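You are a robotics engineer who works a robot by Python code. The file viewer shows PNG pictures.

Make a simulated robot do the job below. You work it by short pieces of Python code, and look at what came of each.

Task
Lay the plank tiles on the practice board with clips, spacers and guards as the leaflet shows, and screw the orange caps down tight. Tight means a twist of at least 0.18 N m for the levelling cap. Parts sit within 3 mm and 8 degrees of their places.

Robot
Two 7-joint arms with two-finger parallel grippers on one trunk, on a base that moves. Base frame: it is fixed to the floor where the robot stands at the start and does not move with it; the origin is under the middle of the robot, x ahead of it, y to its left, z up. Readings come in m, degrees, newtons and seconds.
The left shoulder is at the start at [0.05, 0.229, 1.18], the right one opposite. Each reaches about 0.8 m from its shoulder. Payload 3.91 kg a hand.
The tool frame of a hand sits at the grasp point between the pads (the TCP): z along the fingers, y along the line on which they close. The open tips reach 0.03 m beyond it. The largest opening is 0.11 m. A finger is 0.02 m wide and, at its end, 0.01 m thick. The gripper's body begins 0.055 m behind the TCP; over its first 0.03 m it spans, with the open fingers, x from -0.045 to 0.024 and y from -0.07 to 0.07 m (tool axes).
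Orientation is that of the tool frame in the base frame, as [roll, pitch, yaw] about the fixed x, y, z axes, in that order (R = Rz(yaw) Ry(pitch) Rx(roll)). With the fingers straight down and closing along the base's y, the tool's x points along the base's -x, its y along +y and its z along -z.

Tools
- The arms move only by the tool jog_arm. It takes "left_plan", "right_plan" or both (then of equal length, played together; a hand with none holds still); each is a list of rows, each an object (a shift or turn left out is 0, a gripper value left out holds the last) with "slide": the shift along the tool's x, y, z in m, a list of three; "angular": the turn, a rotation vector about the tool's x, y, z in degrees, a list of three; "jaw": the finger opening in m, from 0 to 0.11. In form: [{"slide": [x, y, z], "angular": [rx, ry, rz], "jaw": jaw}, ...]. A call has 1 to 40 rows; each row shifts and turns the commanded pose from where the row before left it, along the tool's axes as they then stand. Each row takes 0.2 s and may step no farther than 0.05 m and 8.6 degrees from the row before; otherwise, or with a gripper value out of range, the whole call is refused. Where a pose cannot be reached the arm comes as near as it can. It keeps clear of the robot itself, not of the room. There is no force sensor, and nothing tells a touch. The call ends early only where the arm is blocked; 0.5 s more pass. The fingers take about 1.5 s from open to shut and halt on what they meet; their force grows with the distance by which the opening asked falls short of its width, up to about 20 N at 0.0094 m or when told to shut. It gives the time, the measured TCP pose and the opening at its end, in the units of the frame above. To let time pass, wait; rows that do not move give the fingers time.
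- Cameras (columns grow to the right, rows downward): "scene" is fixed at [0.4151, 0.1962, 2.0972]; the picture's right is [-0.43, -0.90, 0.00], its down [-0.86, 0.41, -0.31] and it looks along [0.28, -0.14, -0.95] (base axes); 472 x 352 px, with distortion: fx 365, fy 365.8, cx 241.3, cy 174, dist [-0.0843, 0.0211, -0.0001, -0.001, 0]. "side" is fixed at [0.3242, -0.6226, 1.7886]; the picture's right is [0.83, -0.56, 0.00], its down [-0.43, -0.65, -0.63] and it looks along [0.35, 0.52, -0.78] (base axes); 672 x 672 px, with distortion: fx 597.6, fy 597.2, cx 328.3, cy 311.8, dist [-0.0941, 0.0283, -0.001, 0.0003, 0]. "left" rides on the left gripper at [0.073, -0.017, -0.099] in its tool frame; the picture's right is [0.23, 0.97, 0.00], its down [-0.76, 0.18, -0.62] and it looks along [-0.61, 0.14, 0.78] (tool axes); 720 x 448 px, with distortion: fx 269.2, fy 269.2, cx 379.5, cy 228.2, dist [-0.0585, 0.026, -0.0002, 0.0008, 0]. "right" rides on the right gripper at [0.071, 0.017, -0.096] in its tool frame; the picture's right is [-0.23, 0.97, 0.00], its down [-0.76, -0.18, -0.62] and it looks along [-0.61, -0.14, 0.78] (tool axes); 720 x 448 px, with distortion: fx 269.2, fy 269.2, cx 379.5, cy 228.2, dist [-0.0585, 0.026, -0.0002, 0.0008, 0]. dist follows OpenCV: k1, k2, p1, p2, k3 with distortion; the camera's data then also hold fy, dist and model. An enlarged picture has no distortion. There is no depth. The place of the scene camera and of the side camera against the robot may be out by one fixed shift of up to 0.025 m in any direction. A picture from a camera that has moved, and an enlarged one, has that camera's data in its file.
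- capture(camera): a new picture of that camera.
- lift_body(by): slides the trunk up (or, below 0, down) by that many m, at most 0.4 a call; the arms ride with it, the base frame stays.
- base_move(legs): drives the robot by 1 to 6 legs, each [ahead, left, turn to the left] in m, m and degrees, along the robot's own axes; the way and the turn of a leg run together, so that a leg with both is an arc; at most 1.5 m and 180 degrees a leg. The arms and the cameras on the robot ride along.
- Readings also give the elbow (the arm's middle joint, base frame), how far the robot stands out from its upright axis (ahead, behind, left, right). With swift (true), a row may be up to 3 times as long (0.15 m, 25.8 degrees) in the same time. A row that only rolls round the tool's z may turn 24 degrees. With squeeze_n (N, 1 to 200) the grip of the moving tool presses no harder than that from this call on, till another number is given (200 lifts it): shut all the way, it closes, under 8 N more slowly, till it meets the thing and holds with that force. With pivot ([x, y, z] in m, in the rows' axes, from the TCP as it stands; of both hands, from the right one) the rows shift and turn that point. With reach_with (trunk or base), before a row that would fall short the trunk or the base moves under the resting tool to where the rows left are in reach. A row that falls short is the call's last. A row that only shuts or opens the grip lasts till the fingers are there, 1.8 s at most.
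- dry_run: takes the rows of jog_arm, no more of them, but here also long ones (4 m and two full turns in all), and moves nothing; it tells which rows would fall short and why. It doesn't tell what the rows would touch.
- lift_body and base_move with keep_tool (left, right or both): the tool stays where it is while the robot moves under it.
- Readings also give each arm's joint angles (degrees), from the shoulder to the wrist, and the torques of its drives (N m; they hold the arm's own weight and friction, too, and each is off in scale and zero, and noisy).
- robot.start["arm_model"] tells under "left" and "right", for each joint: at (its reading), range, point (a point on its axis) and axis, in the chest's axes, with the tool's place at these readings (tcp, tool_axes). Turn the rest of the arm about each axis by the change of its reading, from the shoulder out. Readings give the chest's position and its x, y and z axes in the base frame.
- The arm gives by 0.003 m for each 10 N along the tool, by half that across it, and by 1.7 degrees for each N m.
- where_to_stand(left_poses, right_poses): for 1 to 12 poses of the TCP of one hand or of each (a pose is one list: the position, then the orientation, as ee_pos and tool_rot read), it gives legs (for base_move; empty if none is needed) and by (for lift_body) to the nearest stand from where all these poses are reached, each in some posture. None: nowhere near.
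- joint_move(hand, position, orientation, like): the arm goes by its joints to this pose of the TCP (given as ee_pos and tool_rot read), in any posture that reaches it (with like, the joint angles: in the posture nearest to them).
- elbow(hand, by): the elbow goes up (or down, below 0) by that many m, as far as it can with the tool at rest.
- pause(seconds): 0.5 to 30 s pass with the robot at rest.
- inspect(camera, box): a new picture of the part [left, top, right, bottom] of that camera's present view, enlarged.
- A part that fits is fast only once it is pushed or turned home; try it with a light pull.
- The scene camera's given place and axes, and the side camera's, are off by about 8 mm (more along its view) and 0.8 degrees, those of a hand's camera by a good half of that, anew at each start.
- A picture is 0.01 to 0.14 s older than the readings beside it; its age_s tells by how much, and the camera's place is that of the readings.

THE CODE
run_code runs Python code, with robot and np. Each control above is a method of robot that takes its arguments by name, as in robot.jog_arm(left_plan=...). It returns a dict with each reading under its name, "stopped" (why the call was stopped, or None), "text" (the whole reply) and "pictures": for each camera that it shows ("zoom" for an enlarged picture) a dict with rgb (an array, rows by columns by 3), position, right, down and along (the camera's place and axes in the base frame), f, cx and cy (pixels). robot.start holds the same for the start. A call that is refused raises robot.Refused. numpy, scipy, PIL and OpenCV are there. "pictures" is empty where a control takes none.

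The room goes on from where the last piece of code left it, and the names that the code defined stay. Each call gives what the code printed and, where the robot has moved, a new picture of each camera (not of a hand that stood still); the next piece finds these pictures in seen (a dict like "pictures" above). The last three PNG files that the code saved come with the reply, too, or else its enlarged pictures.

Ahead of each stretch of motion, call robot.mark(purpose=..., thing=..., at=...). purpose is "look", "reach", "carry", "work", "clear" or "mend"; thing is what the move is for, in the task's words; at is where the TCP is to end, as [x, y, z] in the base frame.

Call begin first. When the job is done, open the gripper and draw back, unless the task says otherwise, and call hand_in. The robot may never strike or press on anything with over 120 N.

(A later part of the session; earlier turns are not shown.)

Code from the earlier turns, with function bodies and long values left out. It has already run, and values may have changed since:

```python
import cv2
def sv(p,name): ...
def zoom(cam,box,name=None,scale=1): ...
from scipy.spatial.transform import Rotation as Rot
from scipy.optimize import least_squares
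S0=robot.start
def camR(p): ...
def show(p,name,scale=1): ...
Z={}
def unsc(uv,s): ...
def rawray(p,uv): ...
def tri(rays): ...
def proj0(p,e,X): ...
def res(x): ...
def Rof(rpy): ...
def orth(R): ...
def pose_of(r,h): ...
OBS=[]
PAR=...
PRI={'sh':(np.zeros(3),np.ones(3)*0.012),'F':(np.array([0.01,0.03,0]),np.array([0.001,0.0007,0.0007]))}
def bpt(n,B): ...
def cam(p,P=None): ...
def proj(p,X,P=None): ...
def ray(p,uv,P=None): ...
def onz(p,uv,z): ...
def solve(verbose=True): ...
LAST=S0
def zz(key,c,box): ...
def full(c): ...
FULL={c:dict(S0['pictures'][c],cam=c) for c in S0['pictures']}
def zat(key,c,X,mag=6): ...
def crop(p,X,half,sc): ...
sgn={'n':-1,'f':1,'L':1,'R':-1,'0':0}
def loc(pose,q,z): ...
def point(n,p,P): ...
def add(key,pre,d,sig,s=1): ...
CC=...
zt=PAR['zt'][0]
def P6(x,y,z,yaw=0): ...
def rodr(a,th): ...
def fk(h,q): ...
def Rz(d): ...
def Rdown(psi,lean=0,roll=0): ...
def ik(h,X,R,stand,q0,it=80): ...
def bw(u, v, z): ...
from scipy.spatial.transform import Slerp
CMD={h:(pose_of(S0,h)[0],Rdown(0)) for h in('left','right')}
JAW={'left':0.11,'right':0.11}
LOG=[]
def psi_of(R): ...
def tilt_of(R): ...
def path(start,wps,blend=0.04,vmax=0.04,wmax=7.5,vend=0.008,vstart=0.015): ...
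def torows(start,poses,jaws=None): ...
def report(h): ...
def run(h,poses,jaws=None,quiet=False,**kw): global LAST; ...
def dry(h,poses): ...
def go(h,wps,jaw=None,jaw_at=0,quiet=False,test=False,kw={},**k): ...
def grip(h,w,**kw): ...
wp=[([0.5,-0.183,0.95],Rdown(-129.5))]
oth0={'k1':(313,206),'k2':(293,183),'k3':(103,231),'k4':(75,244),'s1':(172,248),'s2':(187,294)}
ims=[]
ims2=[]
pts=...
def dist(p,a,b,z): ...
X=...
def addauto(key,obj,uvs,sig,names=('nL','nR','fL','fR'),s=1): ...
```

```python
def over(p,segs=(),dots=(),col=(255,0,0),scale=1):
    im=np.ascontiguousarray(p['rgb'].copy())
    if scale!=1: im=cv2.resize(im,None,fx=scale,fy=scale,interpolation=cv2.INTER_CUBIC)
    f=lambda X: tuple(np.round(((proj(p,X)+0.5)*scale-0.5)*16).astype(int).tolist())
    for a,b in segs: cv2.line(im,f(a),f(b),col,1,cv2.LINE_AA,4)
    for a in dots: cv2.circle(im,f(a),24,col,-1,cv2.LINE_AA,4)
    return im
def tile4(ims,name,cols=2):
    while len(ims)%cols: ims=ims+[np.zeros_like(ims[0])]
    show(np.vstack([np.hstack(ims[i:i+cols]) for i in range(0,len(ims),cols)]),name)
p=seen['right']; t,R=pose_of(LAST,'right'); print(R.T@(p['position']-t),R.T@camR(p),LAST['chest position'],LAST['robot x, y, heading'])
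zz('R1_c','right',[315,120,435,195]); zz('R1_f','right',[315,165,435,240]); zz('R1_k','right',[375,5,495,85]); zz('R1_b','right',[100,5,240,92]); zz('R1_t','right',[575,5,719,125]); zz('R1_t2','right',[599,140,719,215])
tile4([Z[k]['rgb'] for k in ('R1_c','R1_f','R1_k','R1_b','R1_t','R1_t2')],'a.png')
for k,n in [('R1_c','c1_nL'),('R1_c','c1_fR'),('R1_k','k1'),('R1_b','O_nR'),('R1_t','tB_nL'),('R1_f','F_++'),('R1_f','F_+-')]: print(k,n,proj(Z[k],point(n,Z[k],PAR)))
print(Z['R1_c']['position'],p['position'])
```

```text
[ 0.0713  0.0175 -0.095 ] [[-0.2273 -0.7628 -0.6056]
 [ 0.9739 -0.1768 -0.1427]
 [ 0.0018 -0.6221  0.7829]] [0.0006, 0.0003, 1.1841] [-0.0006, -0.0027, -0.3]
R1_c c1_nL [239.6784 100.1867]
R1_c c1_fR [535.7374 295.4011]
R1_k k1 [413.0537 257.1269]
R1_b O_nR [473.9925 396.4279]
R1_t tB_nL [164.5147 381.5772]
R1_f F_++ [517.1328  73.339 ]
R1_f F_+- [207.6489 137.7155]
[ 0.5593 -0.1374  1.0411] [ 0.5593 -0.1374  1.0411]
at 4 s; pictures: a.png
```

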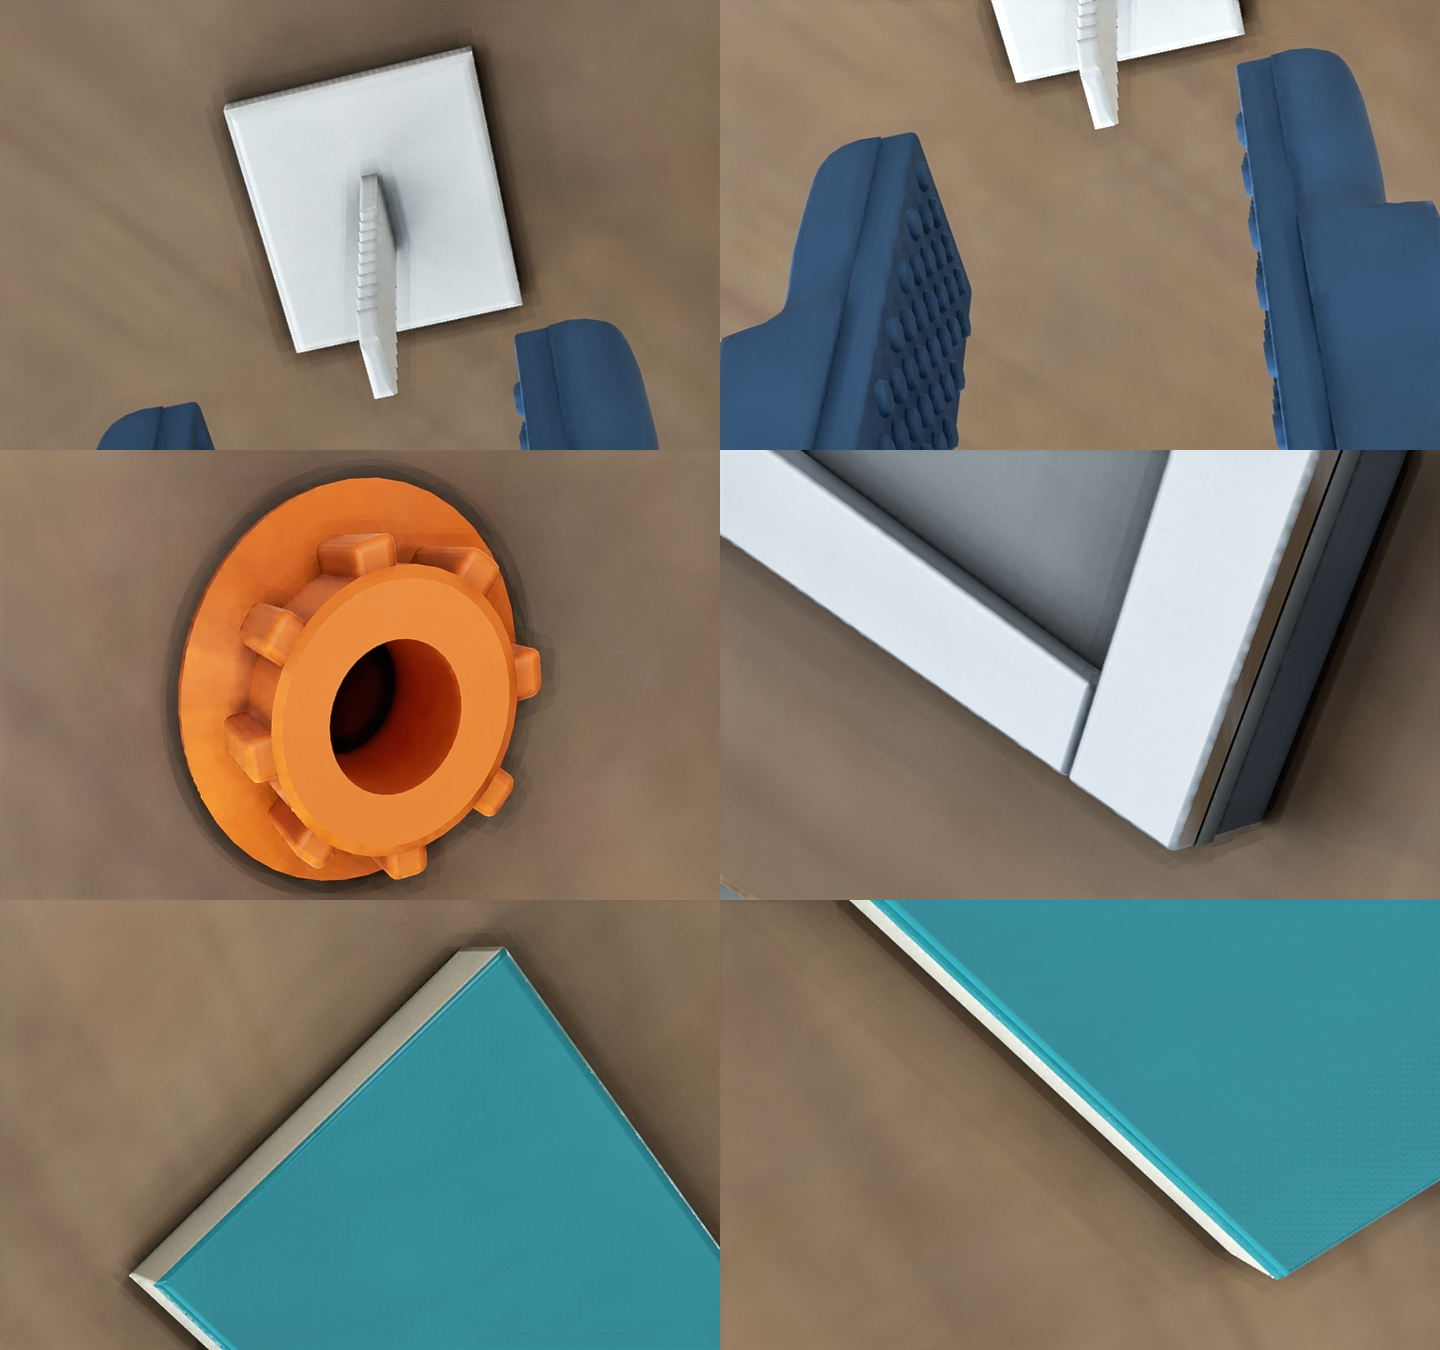

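```python
NOM={'right':(np.array([0.071,0.0173,-0.0952]),orth(np.array([[-0.2275,-0.762,-0.6063],[0.9738,-0.178,-0.142],[0.0,-0.6227,0.7825]]))),
     'left':(np.array([0.073,-0.0168,-0.098]),orth(np.array([[0.228,-0.762,-0.606],[0.9737,0.178,0.142],[0.0,-0.6225,0.7827]])))}
ST={}
def station(p,r):
    h=p['cam']; key='st_%s_%.2f_%d'%(h,r['time_s'],round(1e4*np.sum(p['position'])))
    if key not in ST:
        t,R=pose_of(r,h); Rc=orth(camR(p))@NOM[h][1].T; R2=orth(R+Rc); tc=np.array(p['position'])-R2@NOM[h][0]
        ST[key]=((t+tc)/2,R2)
    p['st']=key; p['jaw']=r[h+'_gripper_width']
def toolp(p,P=None):
    P=P or PAR; t,R=ST[p['st']]
    if p['st'] in P: d=P[p['st']]; return t+d[:3],Rot.from_rotvec(d[3:]).as_matrix()@R
    return t,R
def cam(p,P=None):
    P=P or PAR; e=P[p['cam']]
    if p['cam'] in('side','scene'):
        if '_R' not in p: p['_R']=orth(camR(p))
        R=p['_R']; o=np.array(p['position'])+P['sh']
    else:
        t,Rt=toolp(p,P); o=t+Rt@NOM[p['cam']][0]; R=Rt@NOM[p['cam']][1]
    return o+R@e[:3],R@Rot.from_rotvec(e[3:6]).as_matrix(),p['f']*(1+e[6])
def free(p,s=0.0005,a=0.08):
    if p['st'] not in PAR: PAR[p['st']]=np.zeros(6); PRI[p['st']]=(np.zeros(6),np.r_[[s]*3,[np.radians(a)]*3])
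_point=point
def point(n,p,P):
    if n.startswith('F_'):
        t,R=toolp(p,P);F=P['F']; s={'+':1,'-':-1}
        return t+R@np.array([s[n[2]]*F[0],s[n[3]]*(p['jaw']/2+F[2]),F[1]])
    return _point(n,p,P)
for k,p in Z.items():
    if p.get('cam') in('left','right'): station(p,LAST if k.startswith('R1') else S0); free(p)
def zz(key,c,box):
    r=robot.inspect(camera=c,box=[int(round(b)) for b in box]); p=r['pictures']['zoom']; p['cam']=c
    if c in('left','right'): station(p,LAST)
    Z[key]=p; return p
def full(c):
    r=robot.capture(camera=c); p=r['pictures'][c]; p['cam']=c
    if c in('left','right'): station(p,LAST)
    return p
addauto('R1_c','c1',[(223,109),(472,52),(522,305),(297,353)],2.0)
OBS.append(('R1_c','c1_top',np.array([384,386.]),5))
add('R1_f','',{'F_+-':(195,131),'F_--':(252,293),'F_++':(517,66)},3.0)
add('R1_k','',{'k1':(396,267)},2.0)
add('R1_b','',{'O_nR':(453,402),'I_nR':(376,232)},3.0)
add('R1_t','tB',{'fL':(505,47),'nL':(153,385),'fLb':(461,48),'nLb':(128,376)},2.5)
add('R1_t2','tB',{'nR':(560,380)},3.0)
sd=solve()
print(PAR['zt'],sd['zt'],PAR['CD'],PAR['TD'],PAR['c1'],np.degrees(PAR['c1'][2]))
p=Z['R1_c']; t,R=toolp(p); print('tool',t,psi_of(R),'clip in tool',R.T@(point('c1_top',p,PAR)-t))
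for k in ST: print(k,PAR[k])
```

```text
B [ 0.5843  0.1011 -0.0637  0.8693  0.1025  0.164   0.0906  0.152   0.0304  0.0764  0.0161  0.0045  0.0177] 
   +- [0.0007 0.0008 0.0021 0.0011 0.0003 0.0004 0.0002 0.0004 0.0001 0.0002 0.0001 0.0002 0.0001]
sh [ 0.0058 -0.0038  0.0026] 
   +- [0.0048 0.0045 0.0062]
F [0.0097 0.0301 0.0005] 
   +- [0.0002 0.0007 0.0002]
side [ 0.0039  0.0005 -0.0033  0.0099  0.0014 -0.0094  0.0017] 
   +- [0.0045 0.0046 0.0067 0.001  0.0018 0.0017 0.0025]
scene [-0.0012  0.0017 -0.0035  0.0036  0.0048  0.0036  0.0004] 
   +- [0.0047 0.0045 0.0069 0.0023 0.0018 0.0021 0.0028]
left [-0.0024  0.0015  0.0029 -0.0088  0.0029 -0.0064 -0.0001] 
   +- [0.0006 0.0006 0.001  0.0025 0.0029 0.0021 0.0024]
right [ 0.0005 -0.0014 -0.0129  0.0029 -0.0012  0.0001 -0.0042] 
   +- [0.0003 0.0005 0.0011 0.0018 0.0018 0.0019 0.0024]
side_board rms 0.45 worst PfL_fR [ 1.1 -0.1]
scene_board rms 0.45 worst I_nL [0.1 1.5]
L0_board rms 0.35 worst I_nL [-0.7 -0.4]
R0_board rms 0.47 worst PfL_nL [ 1.2 -0.2]
L0_f1 rms 0.96 worst F_-- [-0.4  1.8]
L0_f2 rms 0.64 worst F_-+ [1.  0.5]
R0_f1 rms 0.41 worst F_-- [0.5 0.6]
R0_f2 rms 0.84 worst F_-+ [ 0.5 -1.1]
tA_side rms 1.06 worst tA_fR [1.7 0.8]
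tA_scene rms 0.86 worst tA_fL [-1.4  1.2]
tB_side rms 0.47 worst tB_nR [-0.6  0.8]
tB_scene rms 1.01 worst tB_nL [-0.2  2.1]
tC_side rms 0.83 worst tC_nR [-1.5  1.2]
tC_scene rms 1.06 worst tC_fR [-0.5 -2.1]
wA_side rms 0.74 worst wA_fR [-0.4 -1.3]
wA_scene rms 0.79 worst wA_nR [-1.1 -0.7]
wB_side rms 0.63 worst wB_nL [-0.3  1. ]
wB_scene rms 0.69 worst wB_nR [-1.1 -0.5]
wC_side rms 0.49 worst wC_fR [-0.  -0.9]
wC_scene rms 1.01 worst wC_nR [-2.5 -0. ]
R0_parts rms 0.84 worst tB_nRb [ 2.8 -0.8]
k1_side rms 0.45 worst k1 [-0.1  0.6]
k1_scene rms 0.69 worst k1 [1.  0.2]
k2_side rms 0.31 worst k2 [-0.4  0.3]
k2_scene rms 1.00 worst k2 [ 0.2 -1.4]
k3_side rms 0.36 worst k3 [ 0.5 -0.2]
k3_scene rms 0.54 worst k3 [0.2 0.7]
k4_side rms 0.54 worst k4 [ 0.7 -0.3]
k4_scene rms 0.80 worst k4 [0.3 1.1]
s1_side rms 0.57 worst s1 [ 0.7 -0.3]
s1_scene rms 1.68 worst s1 [0.6 2.3]
s2_side rms 0.02 worst s2 [-0.  0.]
s2_scene rms 0.05 worst s2 [-0.  -0.1]
g_side rms 0.12 worst g3 [ 0.3 -0.1]
g_scene rms 0.20 worst g3 [0.1 0.5]
c1_side rms 1.95 worst c1_top [-5.2 -2.4]
c1_scene rms 1.29 worst c1_nR [-0.8 -2.4]
c2_side rms 1.74 worst c2_top [ 3.9 -3.2]
c2_scene rms 3.25 worst c2_top [-3.7  6.9]
c3_side rms 0.69 worst c3_nR [ 0.7 -1.1]
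c4_side rms 2.03 worst c4_top [ 5.6 -1.3]
c4_scene rms 2.68 worst c4_nL [ 3.5 -4.9]
R1_c rms 2.69 worst c1_top [-7.5 -3.6]
R1_f rms 0.80 worst F_++ [-1.  -1.1]
R1_k rms 0.42 worst k1 [-0.4 -0.4]
R1_b rms 1.22 worst I_nR [-1.8  1.5]
R1_t rms 1.98 worst tB_nLb [ 2.8 -1.4]
R1_t2 rms 0.75 worst tB_nR [-0.3 -1. ]
[0.8494] [0.0012] [0.016  0.0175 0.0024 0.0485] [0.0286 0.0746 0.0077] [ 0.4989 -0.1822 -0.6898] -39.52213208083079
tool [ 0.5006 -0.1812  0.9459] -129.5126168753654 clip in tool [-0.0019 -0.0006  0.0481]
st_left_0.00_16776 [ 0.     -0.0001 -0.0001  0.0001 -0.0003  0.0002]
st_right_0.00_13770 [-0.      0.0001  0.0002  0.0001  0.0001  0.0002]
st_right_4.40_14630 [ 0.     -0.     -0.      0.     -0.     -0.0004]
at 4 s; pictures: none, as the robot has not moved
```

```python
def meas(h):
    p=full(h); return ST[p['st']]
def off(h):
    t,R=meas(h); return t-CMD[h][0]
o=off('right'); print(o)
tgt=np.r_[PAR['c1'][:2],0.897]
r=go('right',[(tgt-o,Rdown(-129.5))],jaw=0.016,vmax=0.02,vend=0.005)
zz('R2_c','right',[320,140,440,215]); p=Z['R2_c']
names=['c1_nL','c1_nR','c1_fL','c1_fR','F_++','F_+-']
show(over(p,dots=[point(n,p,PAR) for n in names],scale=1.5),'a.png')
print(toolp(p)[0]-CMD['right'][0],toolp(p)[0]-tgt)
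```

```text
[0.0004 0.0016 0.001 ]
right t=5.6 pos [ 0.4987 -0.1826  0.8955] psi -129.5 tilt [ 0. -0.] | meas-cmd mm [ 0.2  1.2 -0.5] deg [-0. -0.  0.] jaw 0.0159 
   q [80.6, 37.9, -94.5, 89.4, -97.4, 79.7, 1.9] tau [13.32, -2.71, 6.16, 1.31, -0.06, -0.07, 0.08] stopped None
[0.0003 0.0013 0.    ] [-0.0001 -0.0002 -0.001 ]
at 6 s; pictures: scene, right, side, a.png
```

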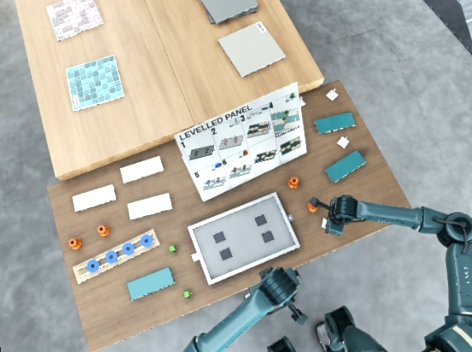

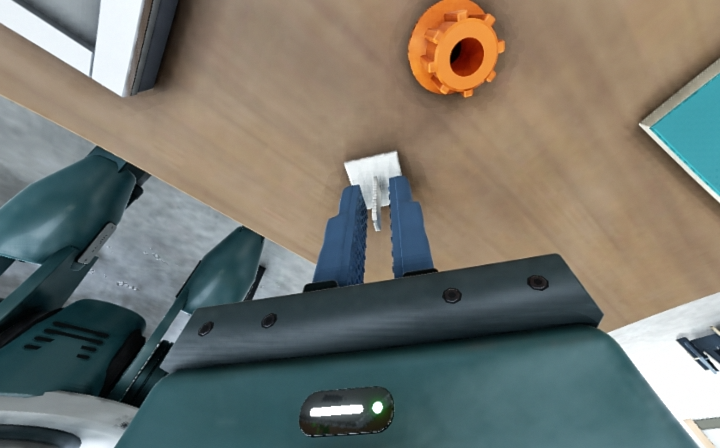

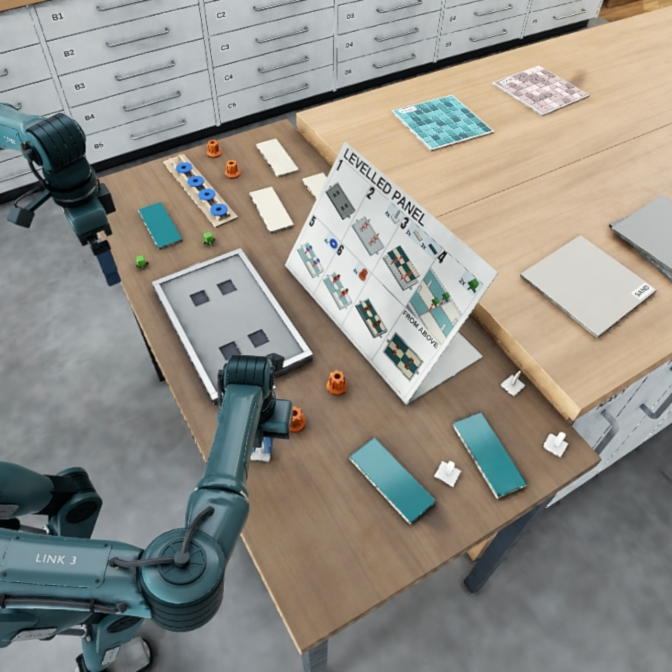

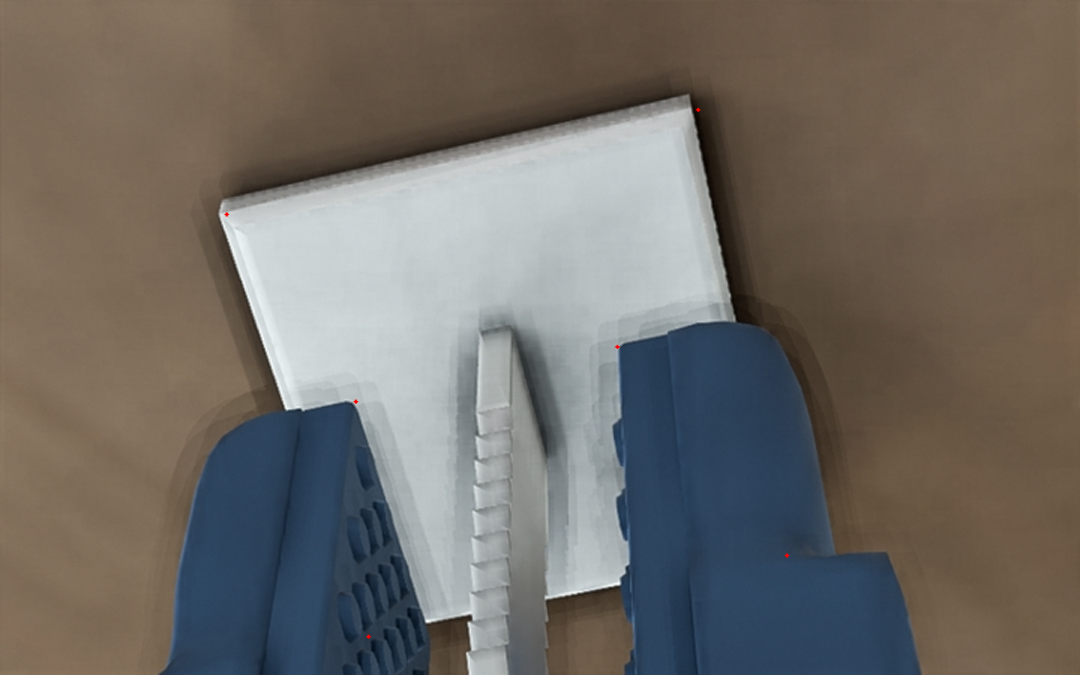

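```python
free(Z['R2_c'])
addauto('R2_c','c1',[(219,211),(692,108)],2.0,s=1.5)
addauto('R2_c','c1',[(222,200),(690,94)],2.0,s=1.5,names=('nLb','nRb','fLb','fRb'))
add('R2_c','',{'F_+-':(354,401),'F_++':(618,345)},3.0,1.5)
zz('R2_k','right',[400,5,530,100]); zz('R2_b','right',[50,10,190,105]); zz('R2_t','right',[599,55,719,145])
r=grip('right',0.0)
zz('R3_c','right',[320,140,440,215])
tile4([Z[k]['rgb'] for k in ('R2_k','R2_b','R2_t','R3_c')],'a.png')
zgrip=meas('right')[0][2]; print(zgrip)
PK={n:bw(sgn[n[0]]*PAR['B'][8],sgn[n[1]]*PAR['B'][9],0) for n in('nR','fR','nL','fL')}
BYAW=np.degrees(PAR['B'][2]); zbed=PAR['B'][3]-PAR['B'][11]; zt=PAR['zt'][0]
c=CMD['right'][0]; tg=np.r_[PK['nR'][:2],zgrip+zbed-zt+0.006]-np.array([0.0003,0.0013,0])
robot.mark(purpose='carry',thing='clip',at=[float(a) for a in tg])
wp=[(c+[0,0,0.055],Rdown(-129.5)),(tg+[0,0,0.035],Rdown(BYAW-90)),(tg,Rdown(BYAW-90))]
go('right',wp,test=True,blend=0.03)
r=go('right',wp,blend=0.03,vend=0.005)
```

```text
right t=6.2 pos [ 0.499  -0.1825  0.8966] psi -129.5 tilt [ 0. -0.] | meas-cmd mm [0.5 1.3 0.6] deg [-0. -0.  0.] jaw 0.0015 
   q [80.7, 38.0, -94.4, 89.4, -97.3, 79.8, 1.9] tau [13.61, -1.59, 6.02, 1.49, -0.04, 0.01, 0.08] stopped None
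0.896552854846703
11 rows
every row is in reach
right t=8.9 pos [0.5495 0.0259 0.9209] psi -93.9 tilt [0.01 0.1 ] | meas-cmd mm [0.7 0.4 2.9] deg [ 0.1  -0.01 -0.25] jaw 0.0014 
   q [82.8, -1.2, -92.5, 52.1, -94.3, 83.6, -32.5] tau [15.44, -3.01, 4.65, 1.18, -0.03, 0.0, 0.16] stopped None
at 9 s; pictures: scene, right, side, a.png
```

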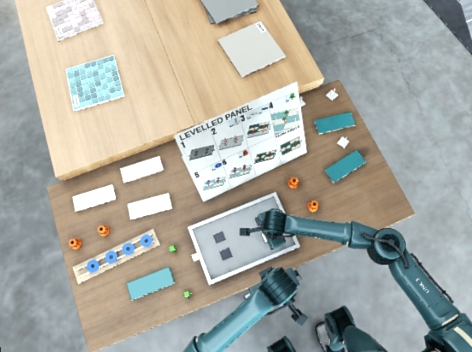

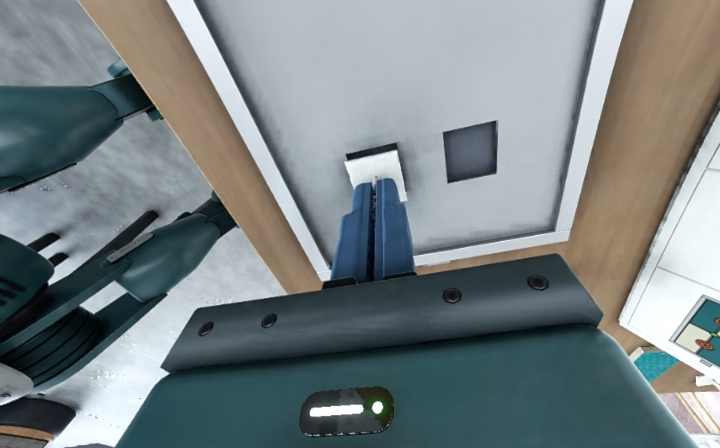

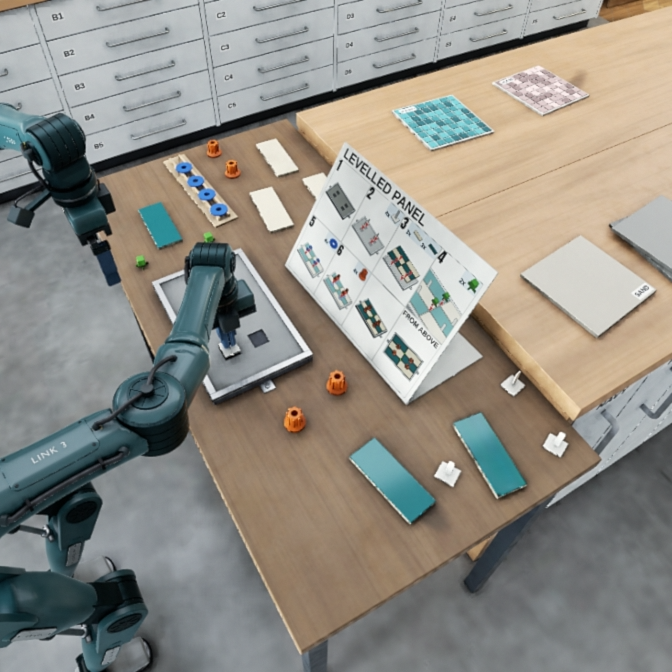

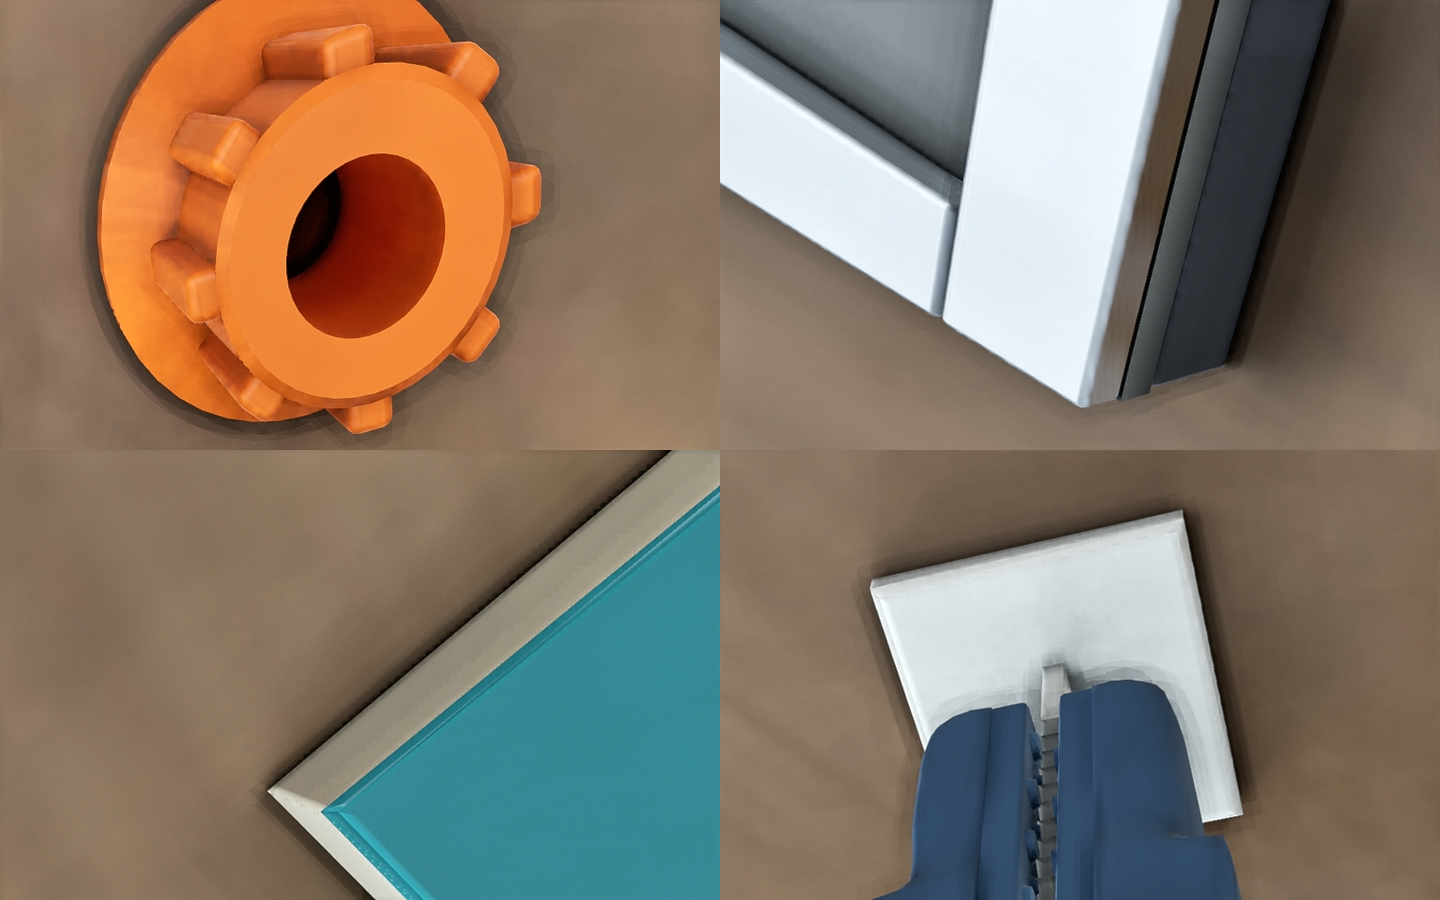

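```python
add('R2_k','',{'k1':(366,246)},2.0)
add('R2_b','',{'O_nR':(366,407),'I_nR':(232,204)},3.0)
add('R2_t','tB',{'nL':(321,361),'nLb':(267,341)},2.5)
r=robot.capture(camera='right'); print(r.keys(), r['text'], r['pictures']['right']['position'], LAST['pictures'].keys(), seen['right']['position'],LAST['chest position'])
zz('R4_c','right',[320,135,440,210]); zz('R4_p','right',[415,112,535,187]); zz('R4_b1','right',[500,190,620,265]); zz('R4_b2','right',[235,205,355,290])
tile4([Z[k]['rgb'] for k in ('R4_c','R4_p','R4_b1','R4_b2')],'a.png')
```

```text
dict_keys(['stopped', 'text', 'taken', 'pictures']) taken [0.5714 0.0954 1.0169] dict_keys([]) [0.5714 0.0954 1.0169] [0.0005, 0.0002, 1.1841]
at 9 s; pictures: a.png
```

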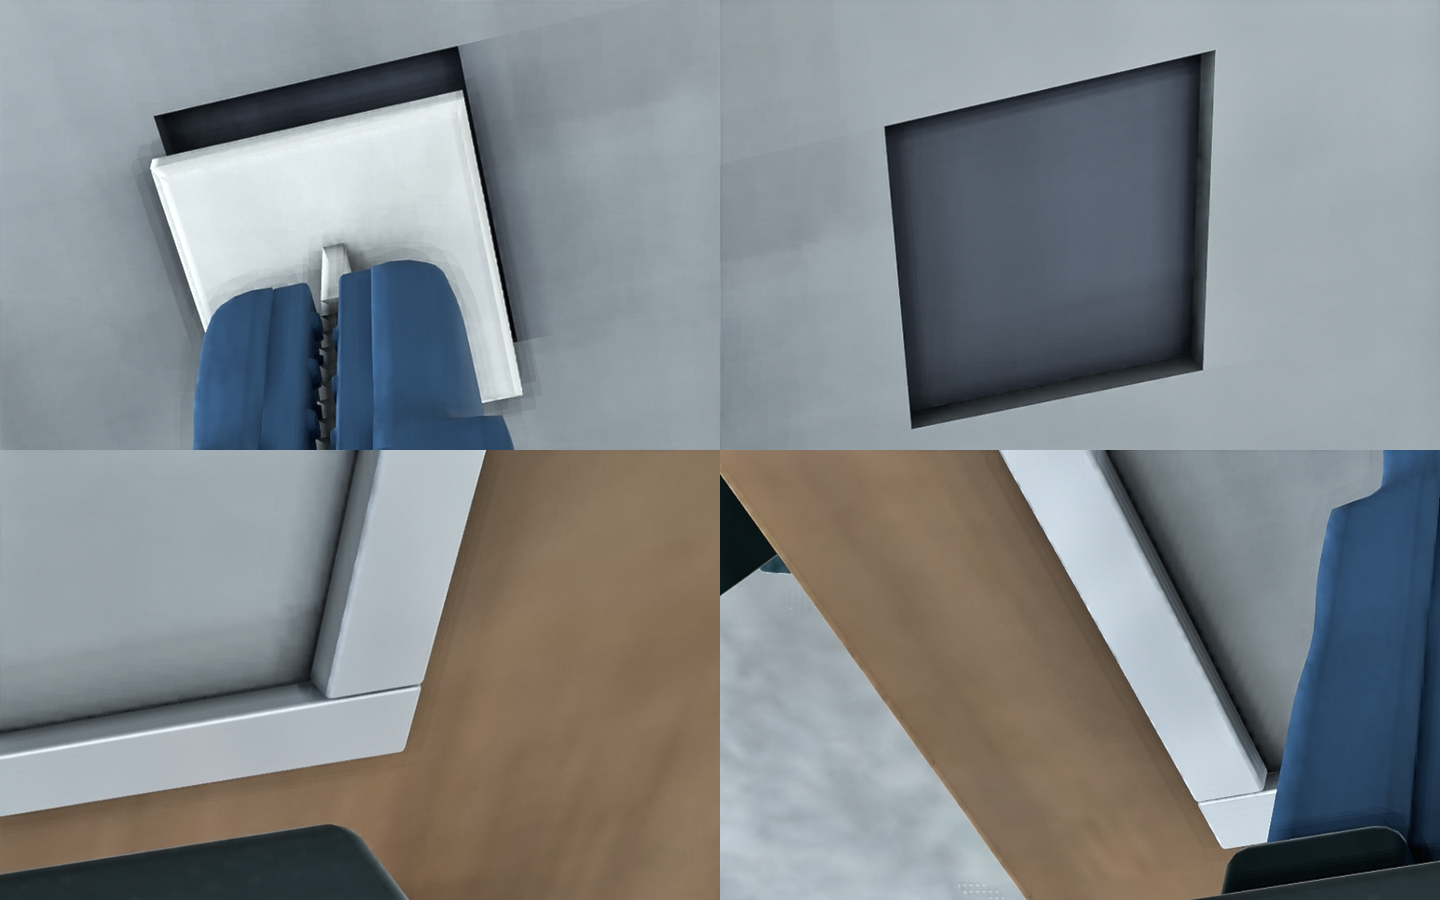

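```python
free(Z['R4_c'])
add('R4_c','PnR',{'nL':(154,116),'fL':(459,45),'fR':(517,342)},1.0)
add('R4_p','PfR',{'nL':(164,127),'fL':(495,50),'fR':(483,370),'nR':(191,429)},1.0)
add('R4_b1','',{'I_fR':(328,247),'O_fR':(405,301)},3.0)
add('R4_b2','',{'I_nR':(547,339),'O_nR':(502,399)},3.0)
add('R4_c','',{'F_+-':(308,282),'F_++':(339,275)},3.0)
sd=solve(False)
for k in ('B','F','right','zt','CD','TD'): print(k,PAR[k],sd[k])
def resid(key):
    for o in OBS:
        if o[0]==key: print('  ',key,o[1],(proj(Z[key],point(o[1],Z[key],PAR))-o[2]).round(1))
for k in ('R4_c','R4_p','R4_b1','R4_b2','R2_c','R1_c'): resid(k)
def fitheld(p,pts,x0,sig0,model):
    """pts: list of (local xyz, uv). pose in tool frame: x,y,z,rx,ry,rz"""
    t,R=toolp(p)
    def W(x,q): return t+R@(x[:3]+Rot.from_rotvec(x[3:]).as_matrix()@np.array(q))
    s=least_squares(lambda x:np.r_[np.concatenate([(proj(p,W(x,q))-uv)/1.5 for q,uv in pts]),(x-x0)/sig0],x0,x_scale=0.01)
    print('held',(s.x[:3]*1000).round(2),np.degrees(s.x[3:]).round(2),'res',(s.fun[:-6]*1.5).round(1))
    return s.x
C=PAR['CD']; zt=PAR['zt'][0]
cl=[([C[1],-C[0],0],(153,159)),([C[1],C[0],0],(462,91)),([C[1],-C[0],-C[2]],(150,169)),([-C[1],C[0],-C[2]],(523,395))]
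hc=fitheld(Z['R4_c'],cl,np.r_[0,0,zgrip-zt,0,0,0],np.r_[0.003,0.001,0.0005,0.005,0.02,0.01],None)
t,R=toolp(Z['R4_c']); foot=t+R@hc[:3]
PK={n:bw(sgn[n[0]]*PAR['B'][8],sgn[n[1]]*PAR['B'][9],0) for n in('nR','fR','nL','fL')}
BYAW=np.degrees(PAR['B'][2]); zbed=PAR['B'][3]-PAR['B'][11]
print('foot',foot,'pocket',PK['nR'],'zbed',zbed,'yaw',psi_of(R)-np.degrees(hc[5])+90,BYAW)
print('pocket depth',onz(Z['R4_p'],(483,370),zbed), [ (round(d,4),onz(Z['R4_p'],(470,356),zbed-d)) for d in (0.002,0.003,0.004)])
```

```text
B [ 0.5843  0.1014 -0.0638  0.8695  0.1025  0.1641  0.0906  0.152   0.0303  0.0764  0.0163  0.0044  0.0178] [0.0005 0.0005 0.0018 0.0009 0.0002 0.0003 0.0002 0.0003 0.0001 0.0001 0.     0.0002 0.0001]
F [0.0097 0.0301 0.0006] [0.0001 0.0007 0.0001]
right [ 0.0005 -0.0013 -0.0128  0.0034 -0.001   0.0001 -0.005 ] [0.0003 0.0005 0.001  0.0016 0.0015 0.0015 0.0022]
zt [0.8497] [0.001]
CD [0.016  0.0175 0.0023 0.0483] [0.0001 0.0001 0.0003 0.0007]
TD [0.0286 0.0747 0.0076] [0.0001 0.0002 0.0002]
   R4_c PnR_nL [0.3 0.5]
   R4_c PnR_fL [-1.   1.3]
   R4_c PnR_fR [ 0.3 -1.3]
   R4_c F_+- [ 1.8 -0.4]
   R4_c F_++ [-1.8  0.8]
   R4_p PfR_nL [ 0.3 -0.2]
   R4_p PfR_fL [0.1 0.3]
   R4_p PfR_fR [-0.4 -0.7]
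   R4_p PfR_nR [ 0.5 -0.7]
   R4_b1 I_fR [-1.8  3. ]
   R4_b1 O_fR [0.6 1.2]
   R4_b2 I_nR [-2.4  1.6]
   R4_b2 O_nR [0.6 0.6]
   R2_c c1_nL [0.  0.8]
   R2_c c1_fL [-0.6 -0.4]
   R2_c c1_nLb [ 0.4 -1.5]
   R2_c c1_fLb [-0.4 -0.2]
   R2_c F_+- [ 0.  -0.1]
   R2_c F_++ [0.2 0.3]
   R1_c c1_nL [0.9 0.9]
   R1_c c1_fL [ 0.3 -0.7]
   R1_c c1_fR [ 0.2 -0.1]
   R1_c c1_nR [-0.4 -0.4]
   R1_c c1_top [-7.5 -3.5]
held [ 0.47 -0.13 47.04] [-0.04  0.21  0.05] res [-0.5  0.4  0.6 -0.7  0.2  0.1 -0.2  0.4]
foot [0.5492 0.0263 0.8738] pocket [0.5492 0.027  0.    ] zbed 0.8651234820875348 yaw -3.8832688025488693 -3.65315215134797
pocket depth [0.6249 0.0043 0.8651] [(0.002, array([0.6241, 0.0053, 0.8631])), (0.003, array([0.6244, 0.0046, 0.8621])), (0.004, array([0.6247, 0.004 , 0.8611]))]
at 9 s; pictures: none, as the robot has not moved
```

```python
from scipy.ndimage import map_coordinates, gaussian_filter1d
def edges(p,A,B,inside,w=10,n=24,chan=None,pol=1,thr=4,ok=None):
    """edge points near the projected segment AB. inside: a 3D point on the inner side. pol=+1: inside brighter"""
    im=p['rgb'].astype(np.float32); g=im.mean(2) if chan is None else im@np.array(chan,np.float32)
    a,b=proj(p,A),proj(p,B); d=(b-a)/np.linalg.norm(b-a); nn=np.array([-d[1],d[0]])
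    if (proj(p,inside)-a)@nn<0: nn=-nn
    out=[];s=np.arange(-w-4,w+4.01,0.5);H,W=g.shape
    for t in np.linspace(0.06,0.94,n):
        c=proj(p,A+(B-A)*t); P_=c+s[:,None]*nn
        if P_.min()<3 or P_[:,0].max()>W-4 or P_[:,1].max()>H-4: continue
        pr=np.mean([map_coordinates(g,(P_+k*d)[:,::-1].T,order=1) for k in(-2,-1,0,1,2)],0)
        gr=pol*gaussian_filter1d(pr,1.6,order=1)*2; j=8+np.argmax(gr[8:-8])
        if gr[j]<thr: continue
        den=gr[j-1]-2*gr[j]+gr[j+1]; dj=0.5*(gr[j-1]-gr[j+1])/den if den<0 else 0
        uv=c+(s[j]+0.5*np.clip(dj,-1,1))*nn
        if ok is not None:
            ci=im[tuple(np.round(uv+3*nn).astype(int)[::-1])];co=im[tuple(np.round(uv-3*nn).astype(int)[::-1])]
            if not ok(ci,co): continue
        out.append(uv)
    return np.array(out).reshape(-1,2)
def linres(p,A,B,uv,P=None):
    a,b=proj(p,np.array([A,B]),P); d=(b-a)/np.linalg.norm(b-a); return (uv-a)@np.array([-d[1],d[0]])
def pocket_segs(n):
    c=[bpt('P%s_%s'%(n,k),PAR['B']) for k in('nL','fL','fR','nR')]; m=np.mean(c,0)
    return [(c[i],c[(i+1)%4],m) for i in range(4)]
okp=lambda ci,co: ci.mean()<0.72*co.mean() and abs(co[2]-co[0])<30 and co.mean()<205 and ci[2]-ci[0]<35
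def locate(items,sig=(0.002,0.002,0.002,0.1,0.1,0.4),name=None):
    """items: list of (pic, A, B, uvs); adjusts the station pose against the board"""
    st=items[0][0]['st']; s=np.r_[sig[:3],np.radians(sig[3:])]
    def res(x):
        P=dict(PAR);P[st]=x
        return np.concatenate([linres(p,A,B,uv,P)/1.0 for p,A,B,uv in items if len(uv)]+[x/s])
    so=least_squares(res,STX.get(st,np.zeros(6)),x_scale=0.01); so=least_squares(res,so.x,x_scale=0.01,loss='cauchy',f_scale=1.5)
    STX[st]=so.x; sd=np.sqrt(np.diag(np.linalg.inv(so.jac.T@so.jac)))
    print('locate: n',len(so.fun)-6,'med|r| %.2f'%np.median(np.abs(so.fun[:-6])),'d mm',(so.x[:3]*1e3).round(2),'deg',np.degrees(so.x[3:]).round(2),'sd',(sd[:3]*1e3).round(2))
    return so.x
STX={}
def toolp(p,P=None):
    P=P or PAR; t,R=ST[p['st']]
    d=P[p['st']] if p['st'] in P else STX.get(p['st'])
    if d is not None: return t+d[:3],Rot.from_rotvec(d[3:]).as_matrix()@R
    return t,R
def drawitems(p,items,segs=(),scale=1):
    im=over(p,segs=segs,col=(0,255,0),scale=scale)
    for q,A,B,uv in items:
        if q is p:
            for u in uv: cv2.circle(im,tuple(np.round((u+0.5)*scale-0.5).astype(int).tolist()),2,(255,0,0),-1)
    return im
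def locpockets(h,names,w=14):
    ps=[zat('t%d'%i,h,np.mean([s[0] for s in pocket_segs(n)],0)) for i,n in enumerate(names)]
    for ww in (w,5):
        items=[(p,A,B,edges(p,A,B,m,w=ww,pol=-1,thr=6,ok=okp)) for p,n in zip(ps,names) for A,B,m in pocket_segs(n)]
        locate(items)
    return ps,items
def nudge(h,d,dpsi=0,n=None,**k):
    t,R=CMD[h]; d=np.array(d,float)
    n=n or max(1,int(np.ceil(np.linalg.norm(d)/0.004)))
    return run(h,[(t+d*(i+1)/n,Rz(dpsi*(i+1)/n)@R) for i in range(n)],**k)
def footerr(p,hc,n):
    t,R=toolp(p); foot=t+R@hc[:3]; e=np.r_[PK[n][:2],zbed]-foot; Rf=R@Rot.from_rotvec(hc[3:]).as_matrix()
    ey=(BYAW-psi_of(Rf))%180-90
    print('to go mm',(e*1e3).round(2),'yaw %.2f'%ey); return e,ey
r=nudge('right',[0,0.0007,-0.0065],0.2)
ps,items=locpockets('right',['nR','fR']); e,ey=footerr(ps[0],hc,'nR')
tile4([drawitems(p,items) for p in ps],'a.png')
```

```text
right t=9.8 pos [0.549  0.0278 0.9119] psi -93.1 tilt [-0.09  0.11] | meas-cmd mm [0.2 1.6 0.4] deg [0.11 0.09 0.35] jaw 0.0014 
   q [81.9, -1.6, -92.9, 51.3, -94.6, 82.9, -33.3] tau [15.85, -2.88, 4.46, 1.44, -0.1, 0.05, 0.16] stopped None
locate: n 118 med|r| 0.11 d mm [ 0.27 -1.32 -0.25] deg [ 0.13 -0.04 -0.09] sd [0.08 0.08 0.2 ]
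locate: n 116 med|r| 0.09 d mm [ 0.25 -1.33 -0.21] deg [ 0.17 -0.04 -0.09] sd [0.08 0.08 0.2 ]
to go mm [-0.16  0.27  0.47] yaw -0.33
at 10 s; pictures: scene, right, side, a.png
```

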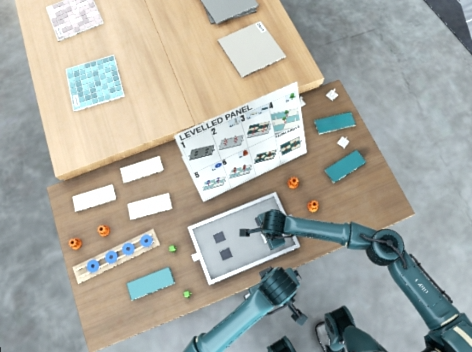

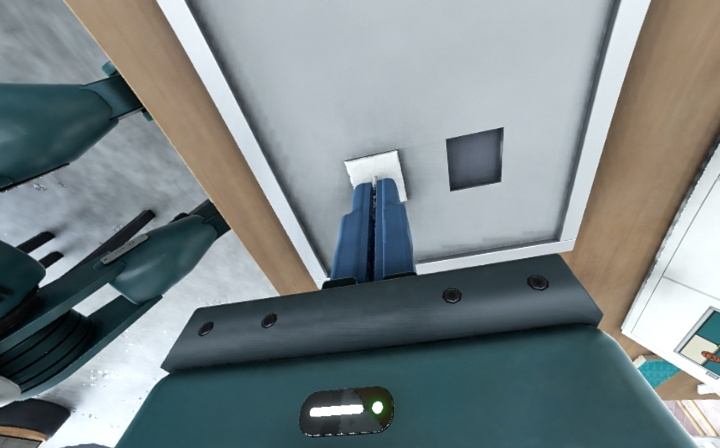

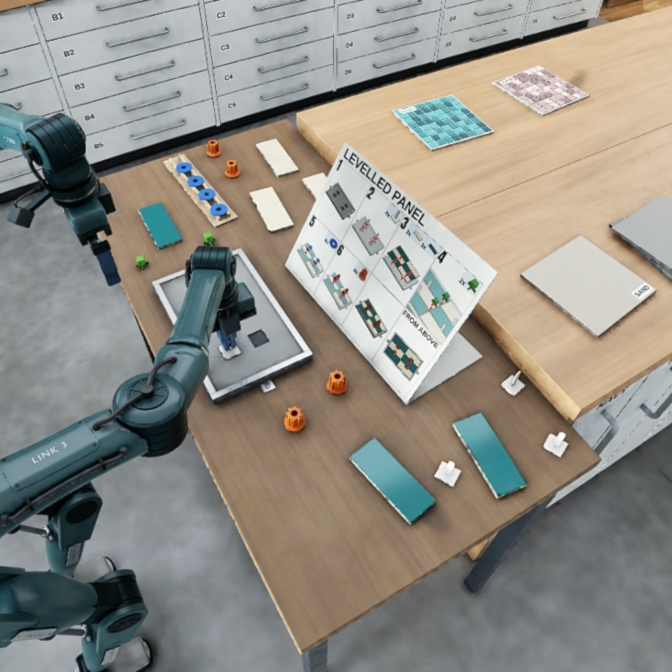

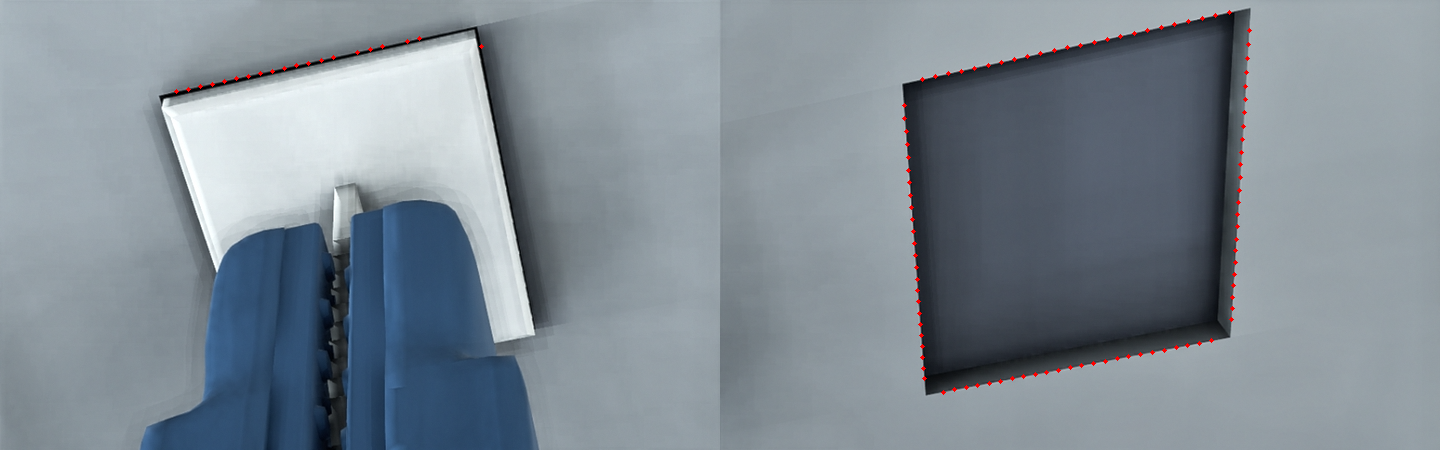

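```python
r=run('right',[(CMD['right'][0]+[-0.0001,0.0003,0],Rz(-0.2)@CMD['right'][1]),(CMD['right'][0]+[-0.0001,0.0003,-0.0015],Rz(-0.2)@CMD['right'][1]),(CMD['right'][0]+[-0.0001,0.0003,-0.0035],Rz(-0.2)@CMD['right'][1])])
ps,items=locpockets('right',['nR','fR']); e,ey=footerr(ps[0],hc,'nR')
show(ps[0],'a.png')
```

```text
right t=10.6 pos [0.5498 0.0264 0.9089] psi -93.8 tilt [ 0. -0.] | meas-cmd mm [ 1.1 -0.1  0.9] deg [-0.    0.   -0.15] jaw 0.0014 
   q [81.6, -1.7, -93.1, 50.9, -94.8, 82.5, -33.0] tau [15.19, -3.7, 4.05, 0.84, -0.16, -0.05, 0.12] stopped None
locate: n 151 med|r| 0.09 d mm [-0.23 -0.3  -0.55] deg [0.33 0.   0.03] sd [0.06 0.07 0.08]
locate: n 152 med|r| 0.09 d mm [-0.24 -0.3  -0.55] deg [0.34 0.   0.03] sd [0.06 0.07 0.08]
to go mm [-0.28  0.52  3.85] yaw 0.16
at 11 s; pictures: scene, right, side, a.png
```

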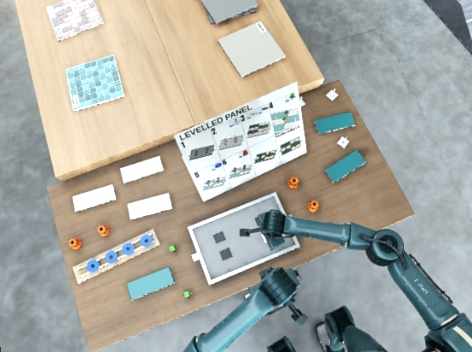

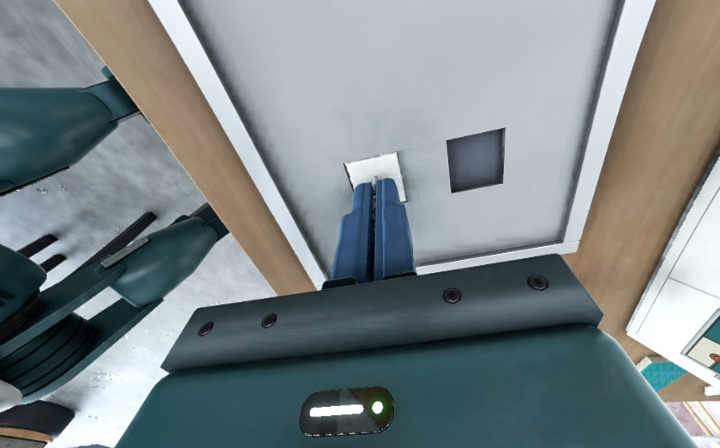

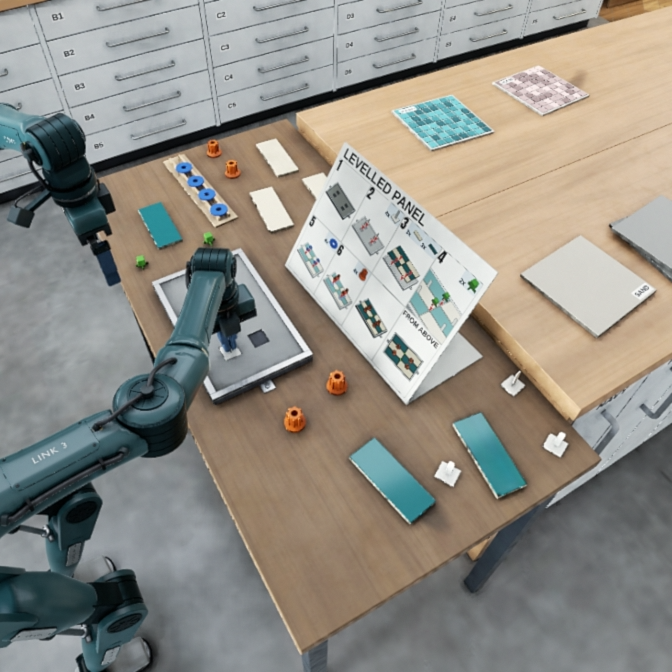

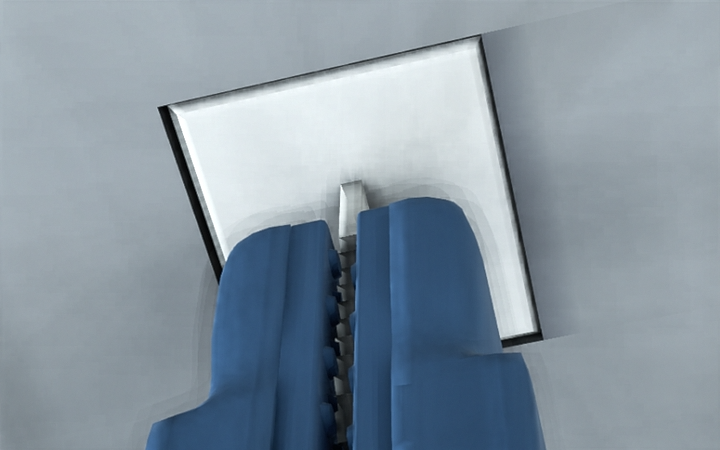

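```python
robot.mark(purpose='work',thing='clip',at=[0.5492,0.027,0.908])
r=nudge('right',[0,0,-0.002])
ps,items=locpockets('right',['nR','fR']); e,ey=footerr(ps[0],hc,'nR')
a=ps[0]['rgb']
r=nudge('right',[0,0,0.0035],n=2)
ps,items=locpockets('right',['nR','fR']); e,ey=footerr(ps[0],hc,'nR')
tile4([a,ps[0]['rgb']],'a.png')
```

```text
right t=10.9 pos [0.5498 0.0264 0.9088] psi -93.8 tilt [ 0. -0.] | meas-cmd mm [ 1.1 -0.1  2.8] deg [-0.    0.   -0.15] jaw 0.0014 
   q [81.6, -1.8, -93.1, 50.9, -94.8, 82.5, -33.0] tau [13.41, -3.68, 3.62, 0.91, -0.15, -0.22, 0.07] stopped None
locate: n 152 med|r| 0.09 d mm [-0.2  -0.28 -0.47] deg [ 0.31 -0.    0.04] sd [0.06 0.07 0.08]
locate: n 155 med|r| 0.09 d mm [-0.2  -0.28 -0.47] deg [ 0.32 -0.01  0.04] sd [0.06 0.07 0.08]
to go mm [-0.28  0.52  3.87] yaw 0.16
right t=12.1 pos [0.5485 0.0272 0.91  ] psi -93.8 tilt [ 0. -0.] | meas-cmd mm [-0.2  0.7  0.5] deg [-0.    0.   -0.15] jaw 0.0014 
   q [81.8, -1.6, -93.0, 51.4, -94.7, 82.7, -32.7] tau [15.66, -3.16, 4.86, 1.37, 0.03, 0.1, 0.15] stopped None
locate: n 123 med|r| 0.10 d mm [-0.17 -0.49 -0.22] deg [ 0.27 -0.03 -0.06] sd [0.07 0.1  0.13]
locate: n 123 med|r| 0.10 d mm [-0.18 -0.47 -0.24] deg [ 0.25 -0.04 -0.07] sd [0.07 0.11 0.14]
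to go mm [0.47 0.08 1.87] yaw 0.20
at 12 s; pictures: scene, side, a.png
```

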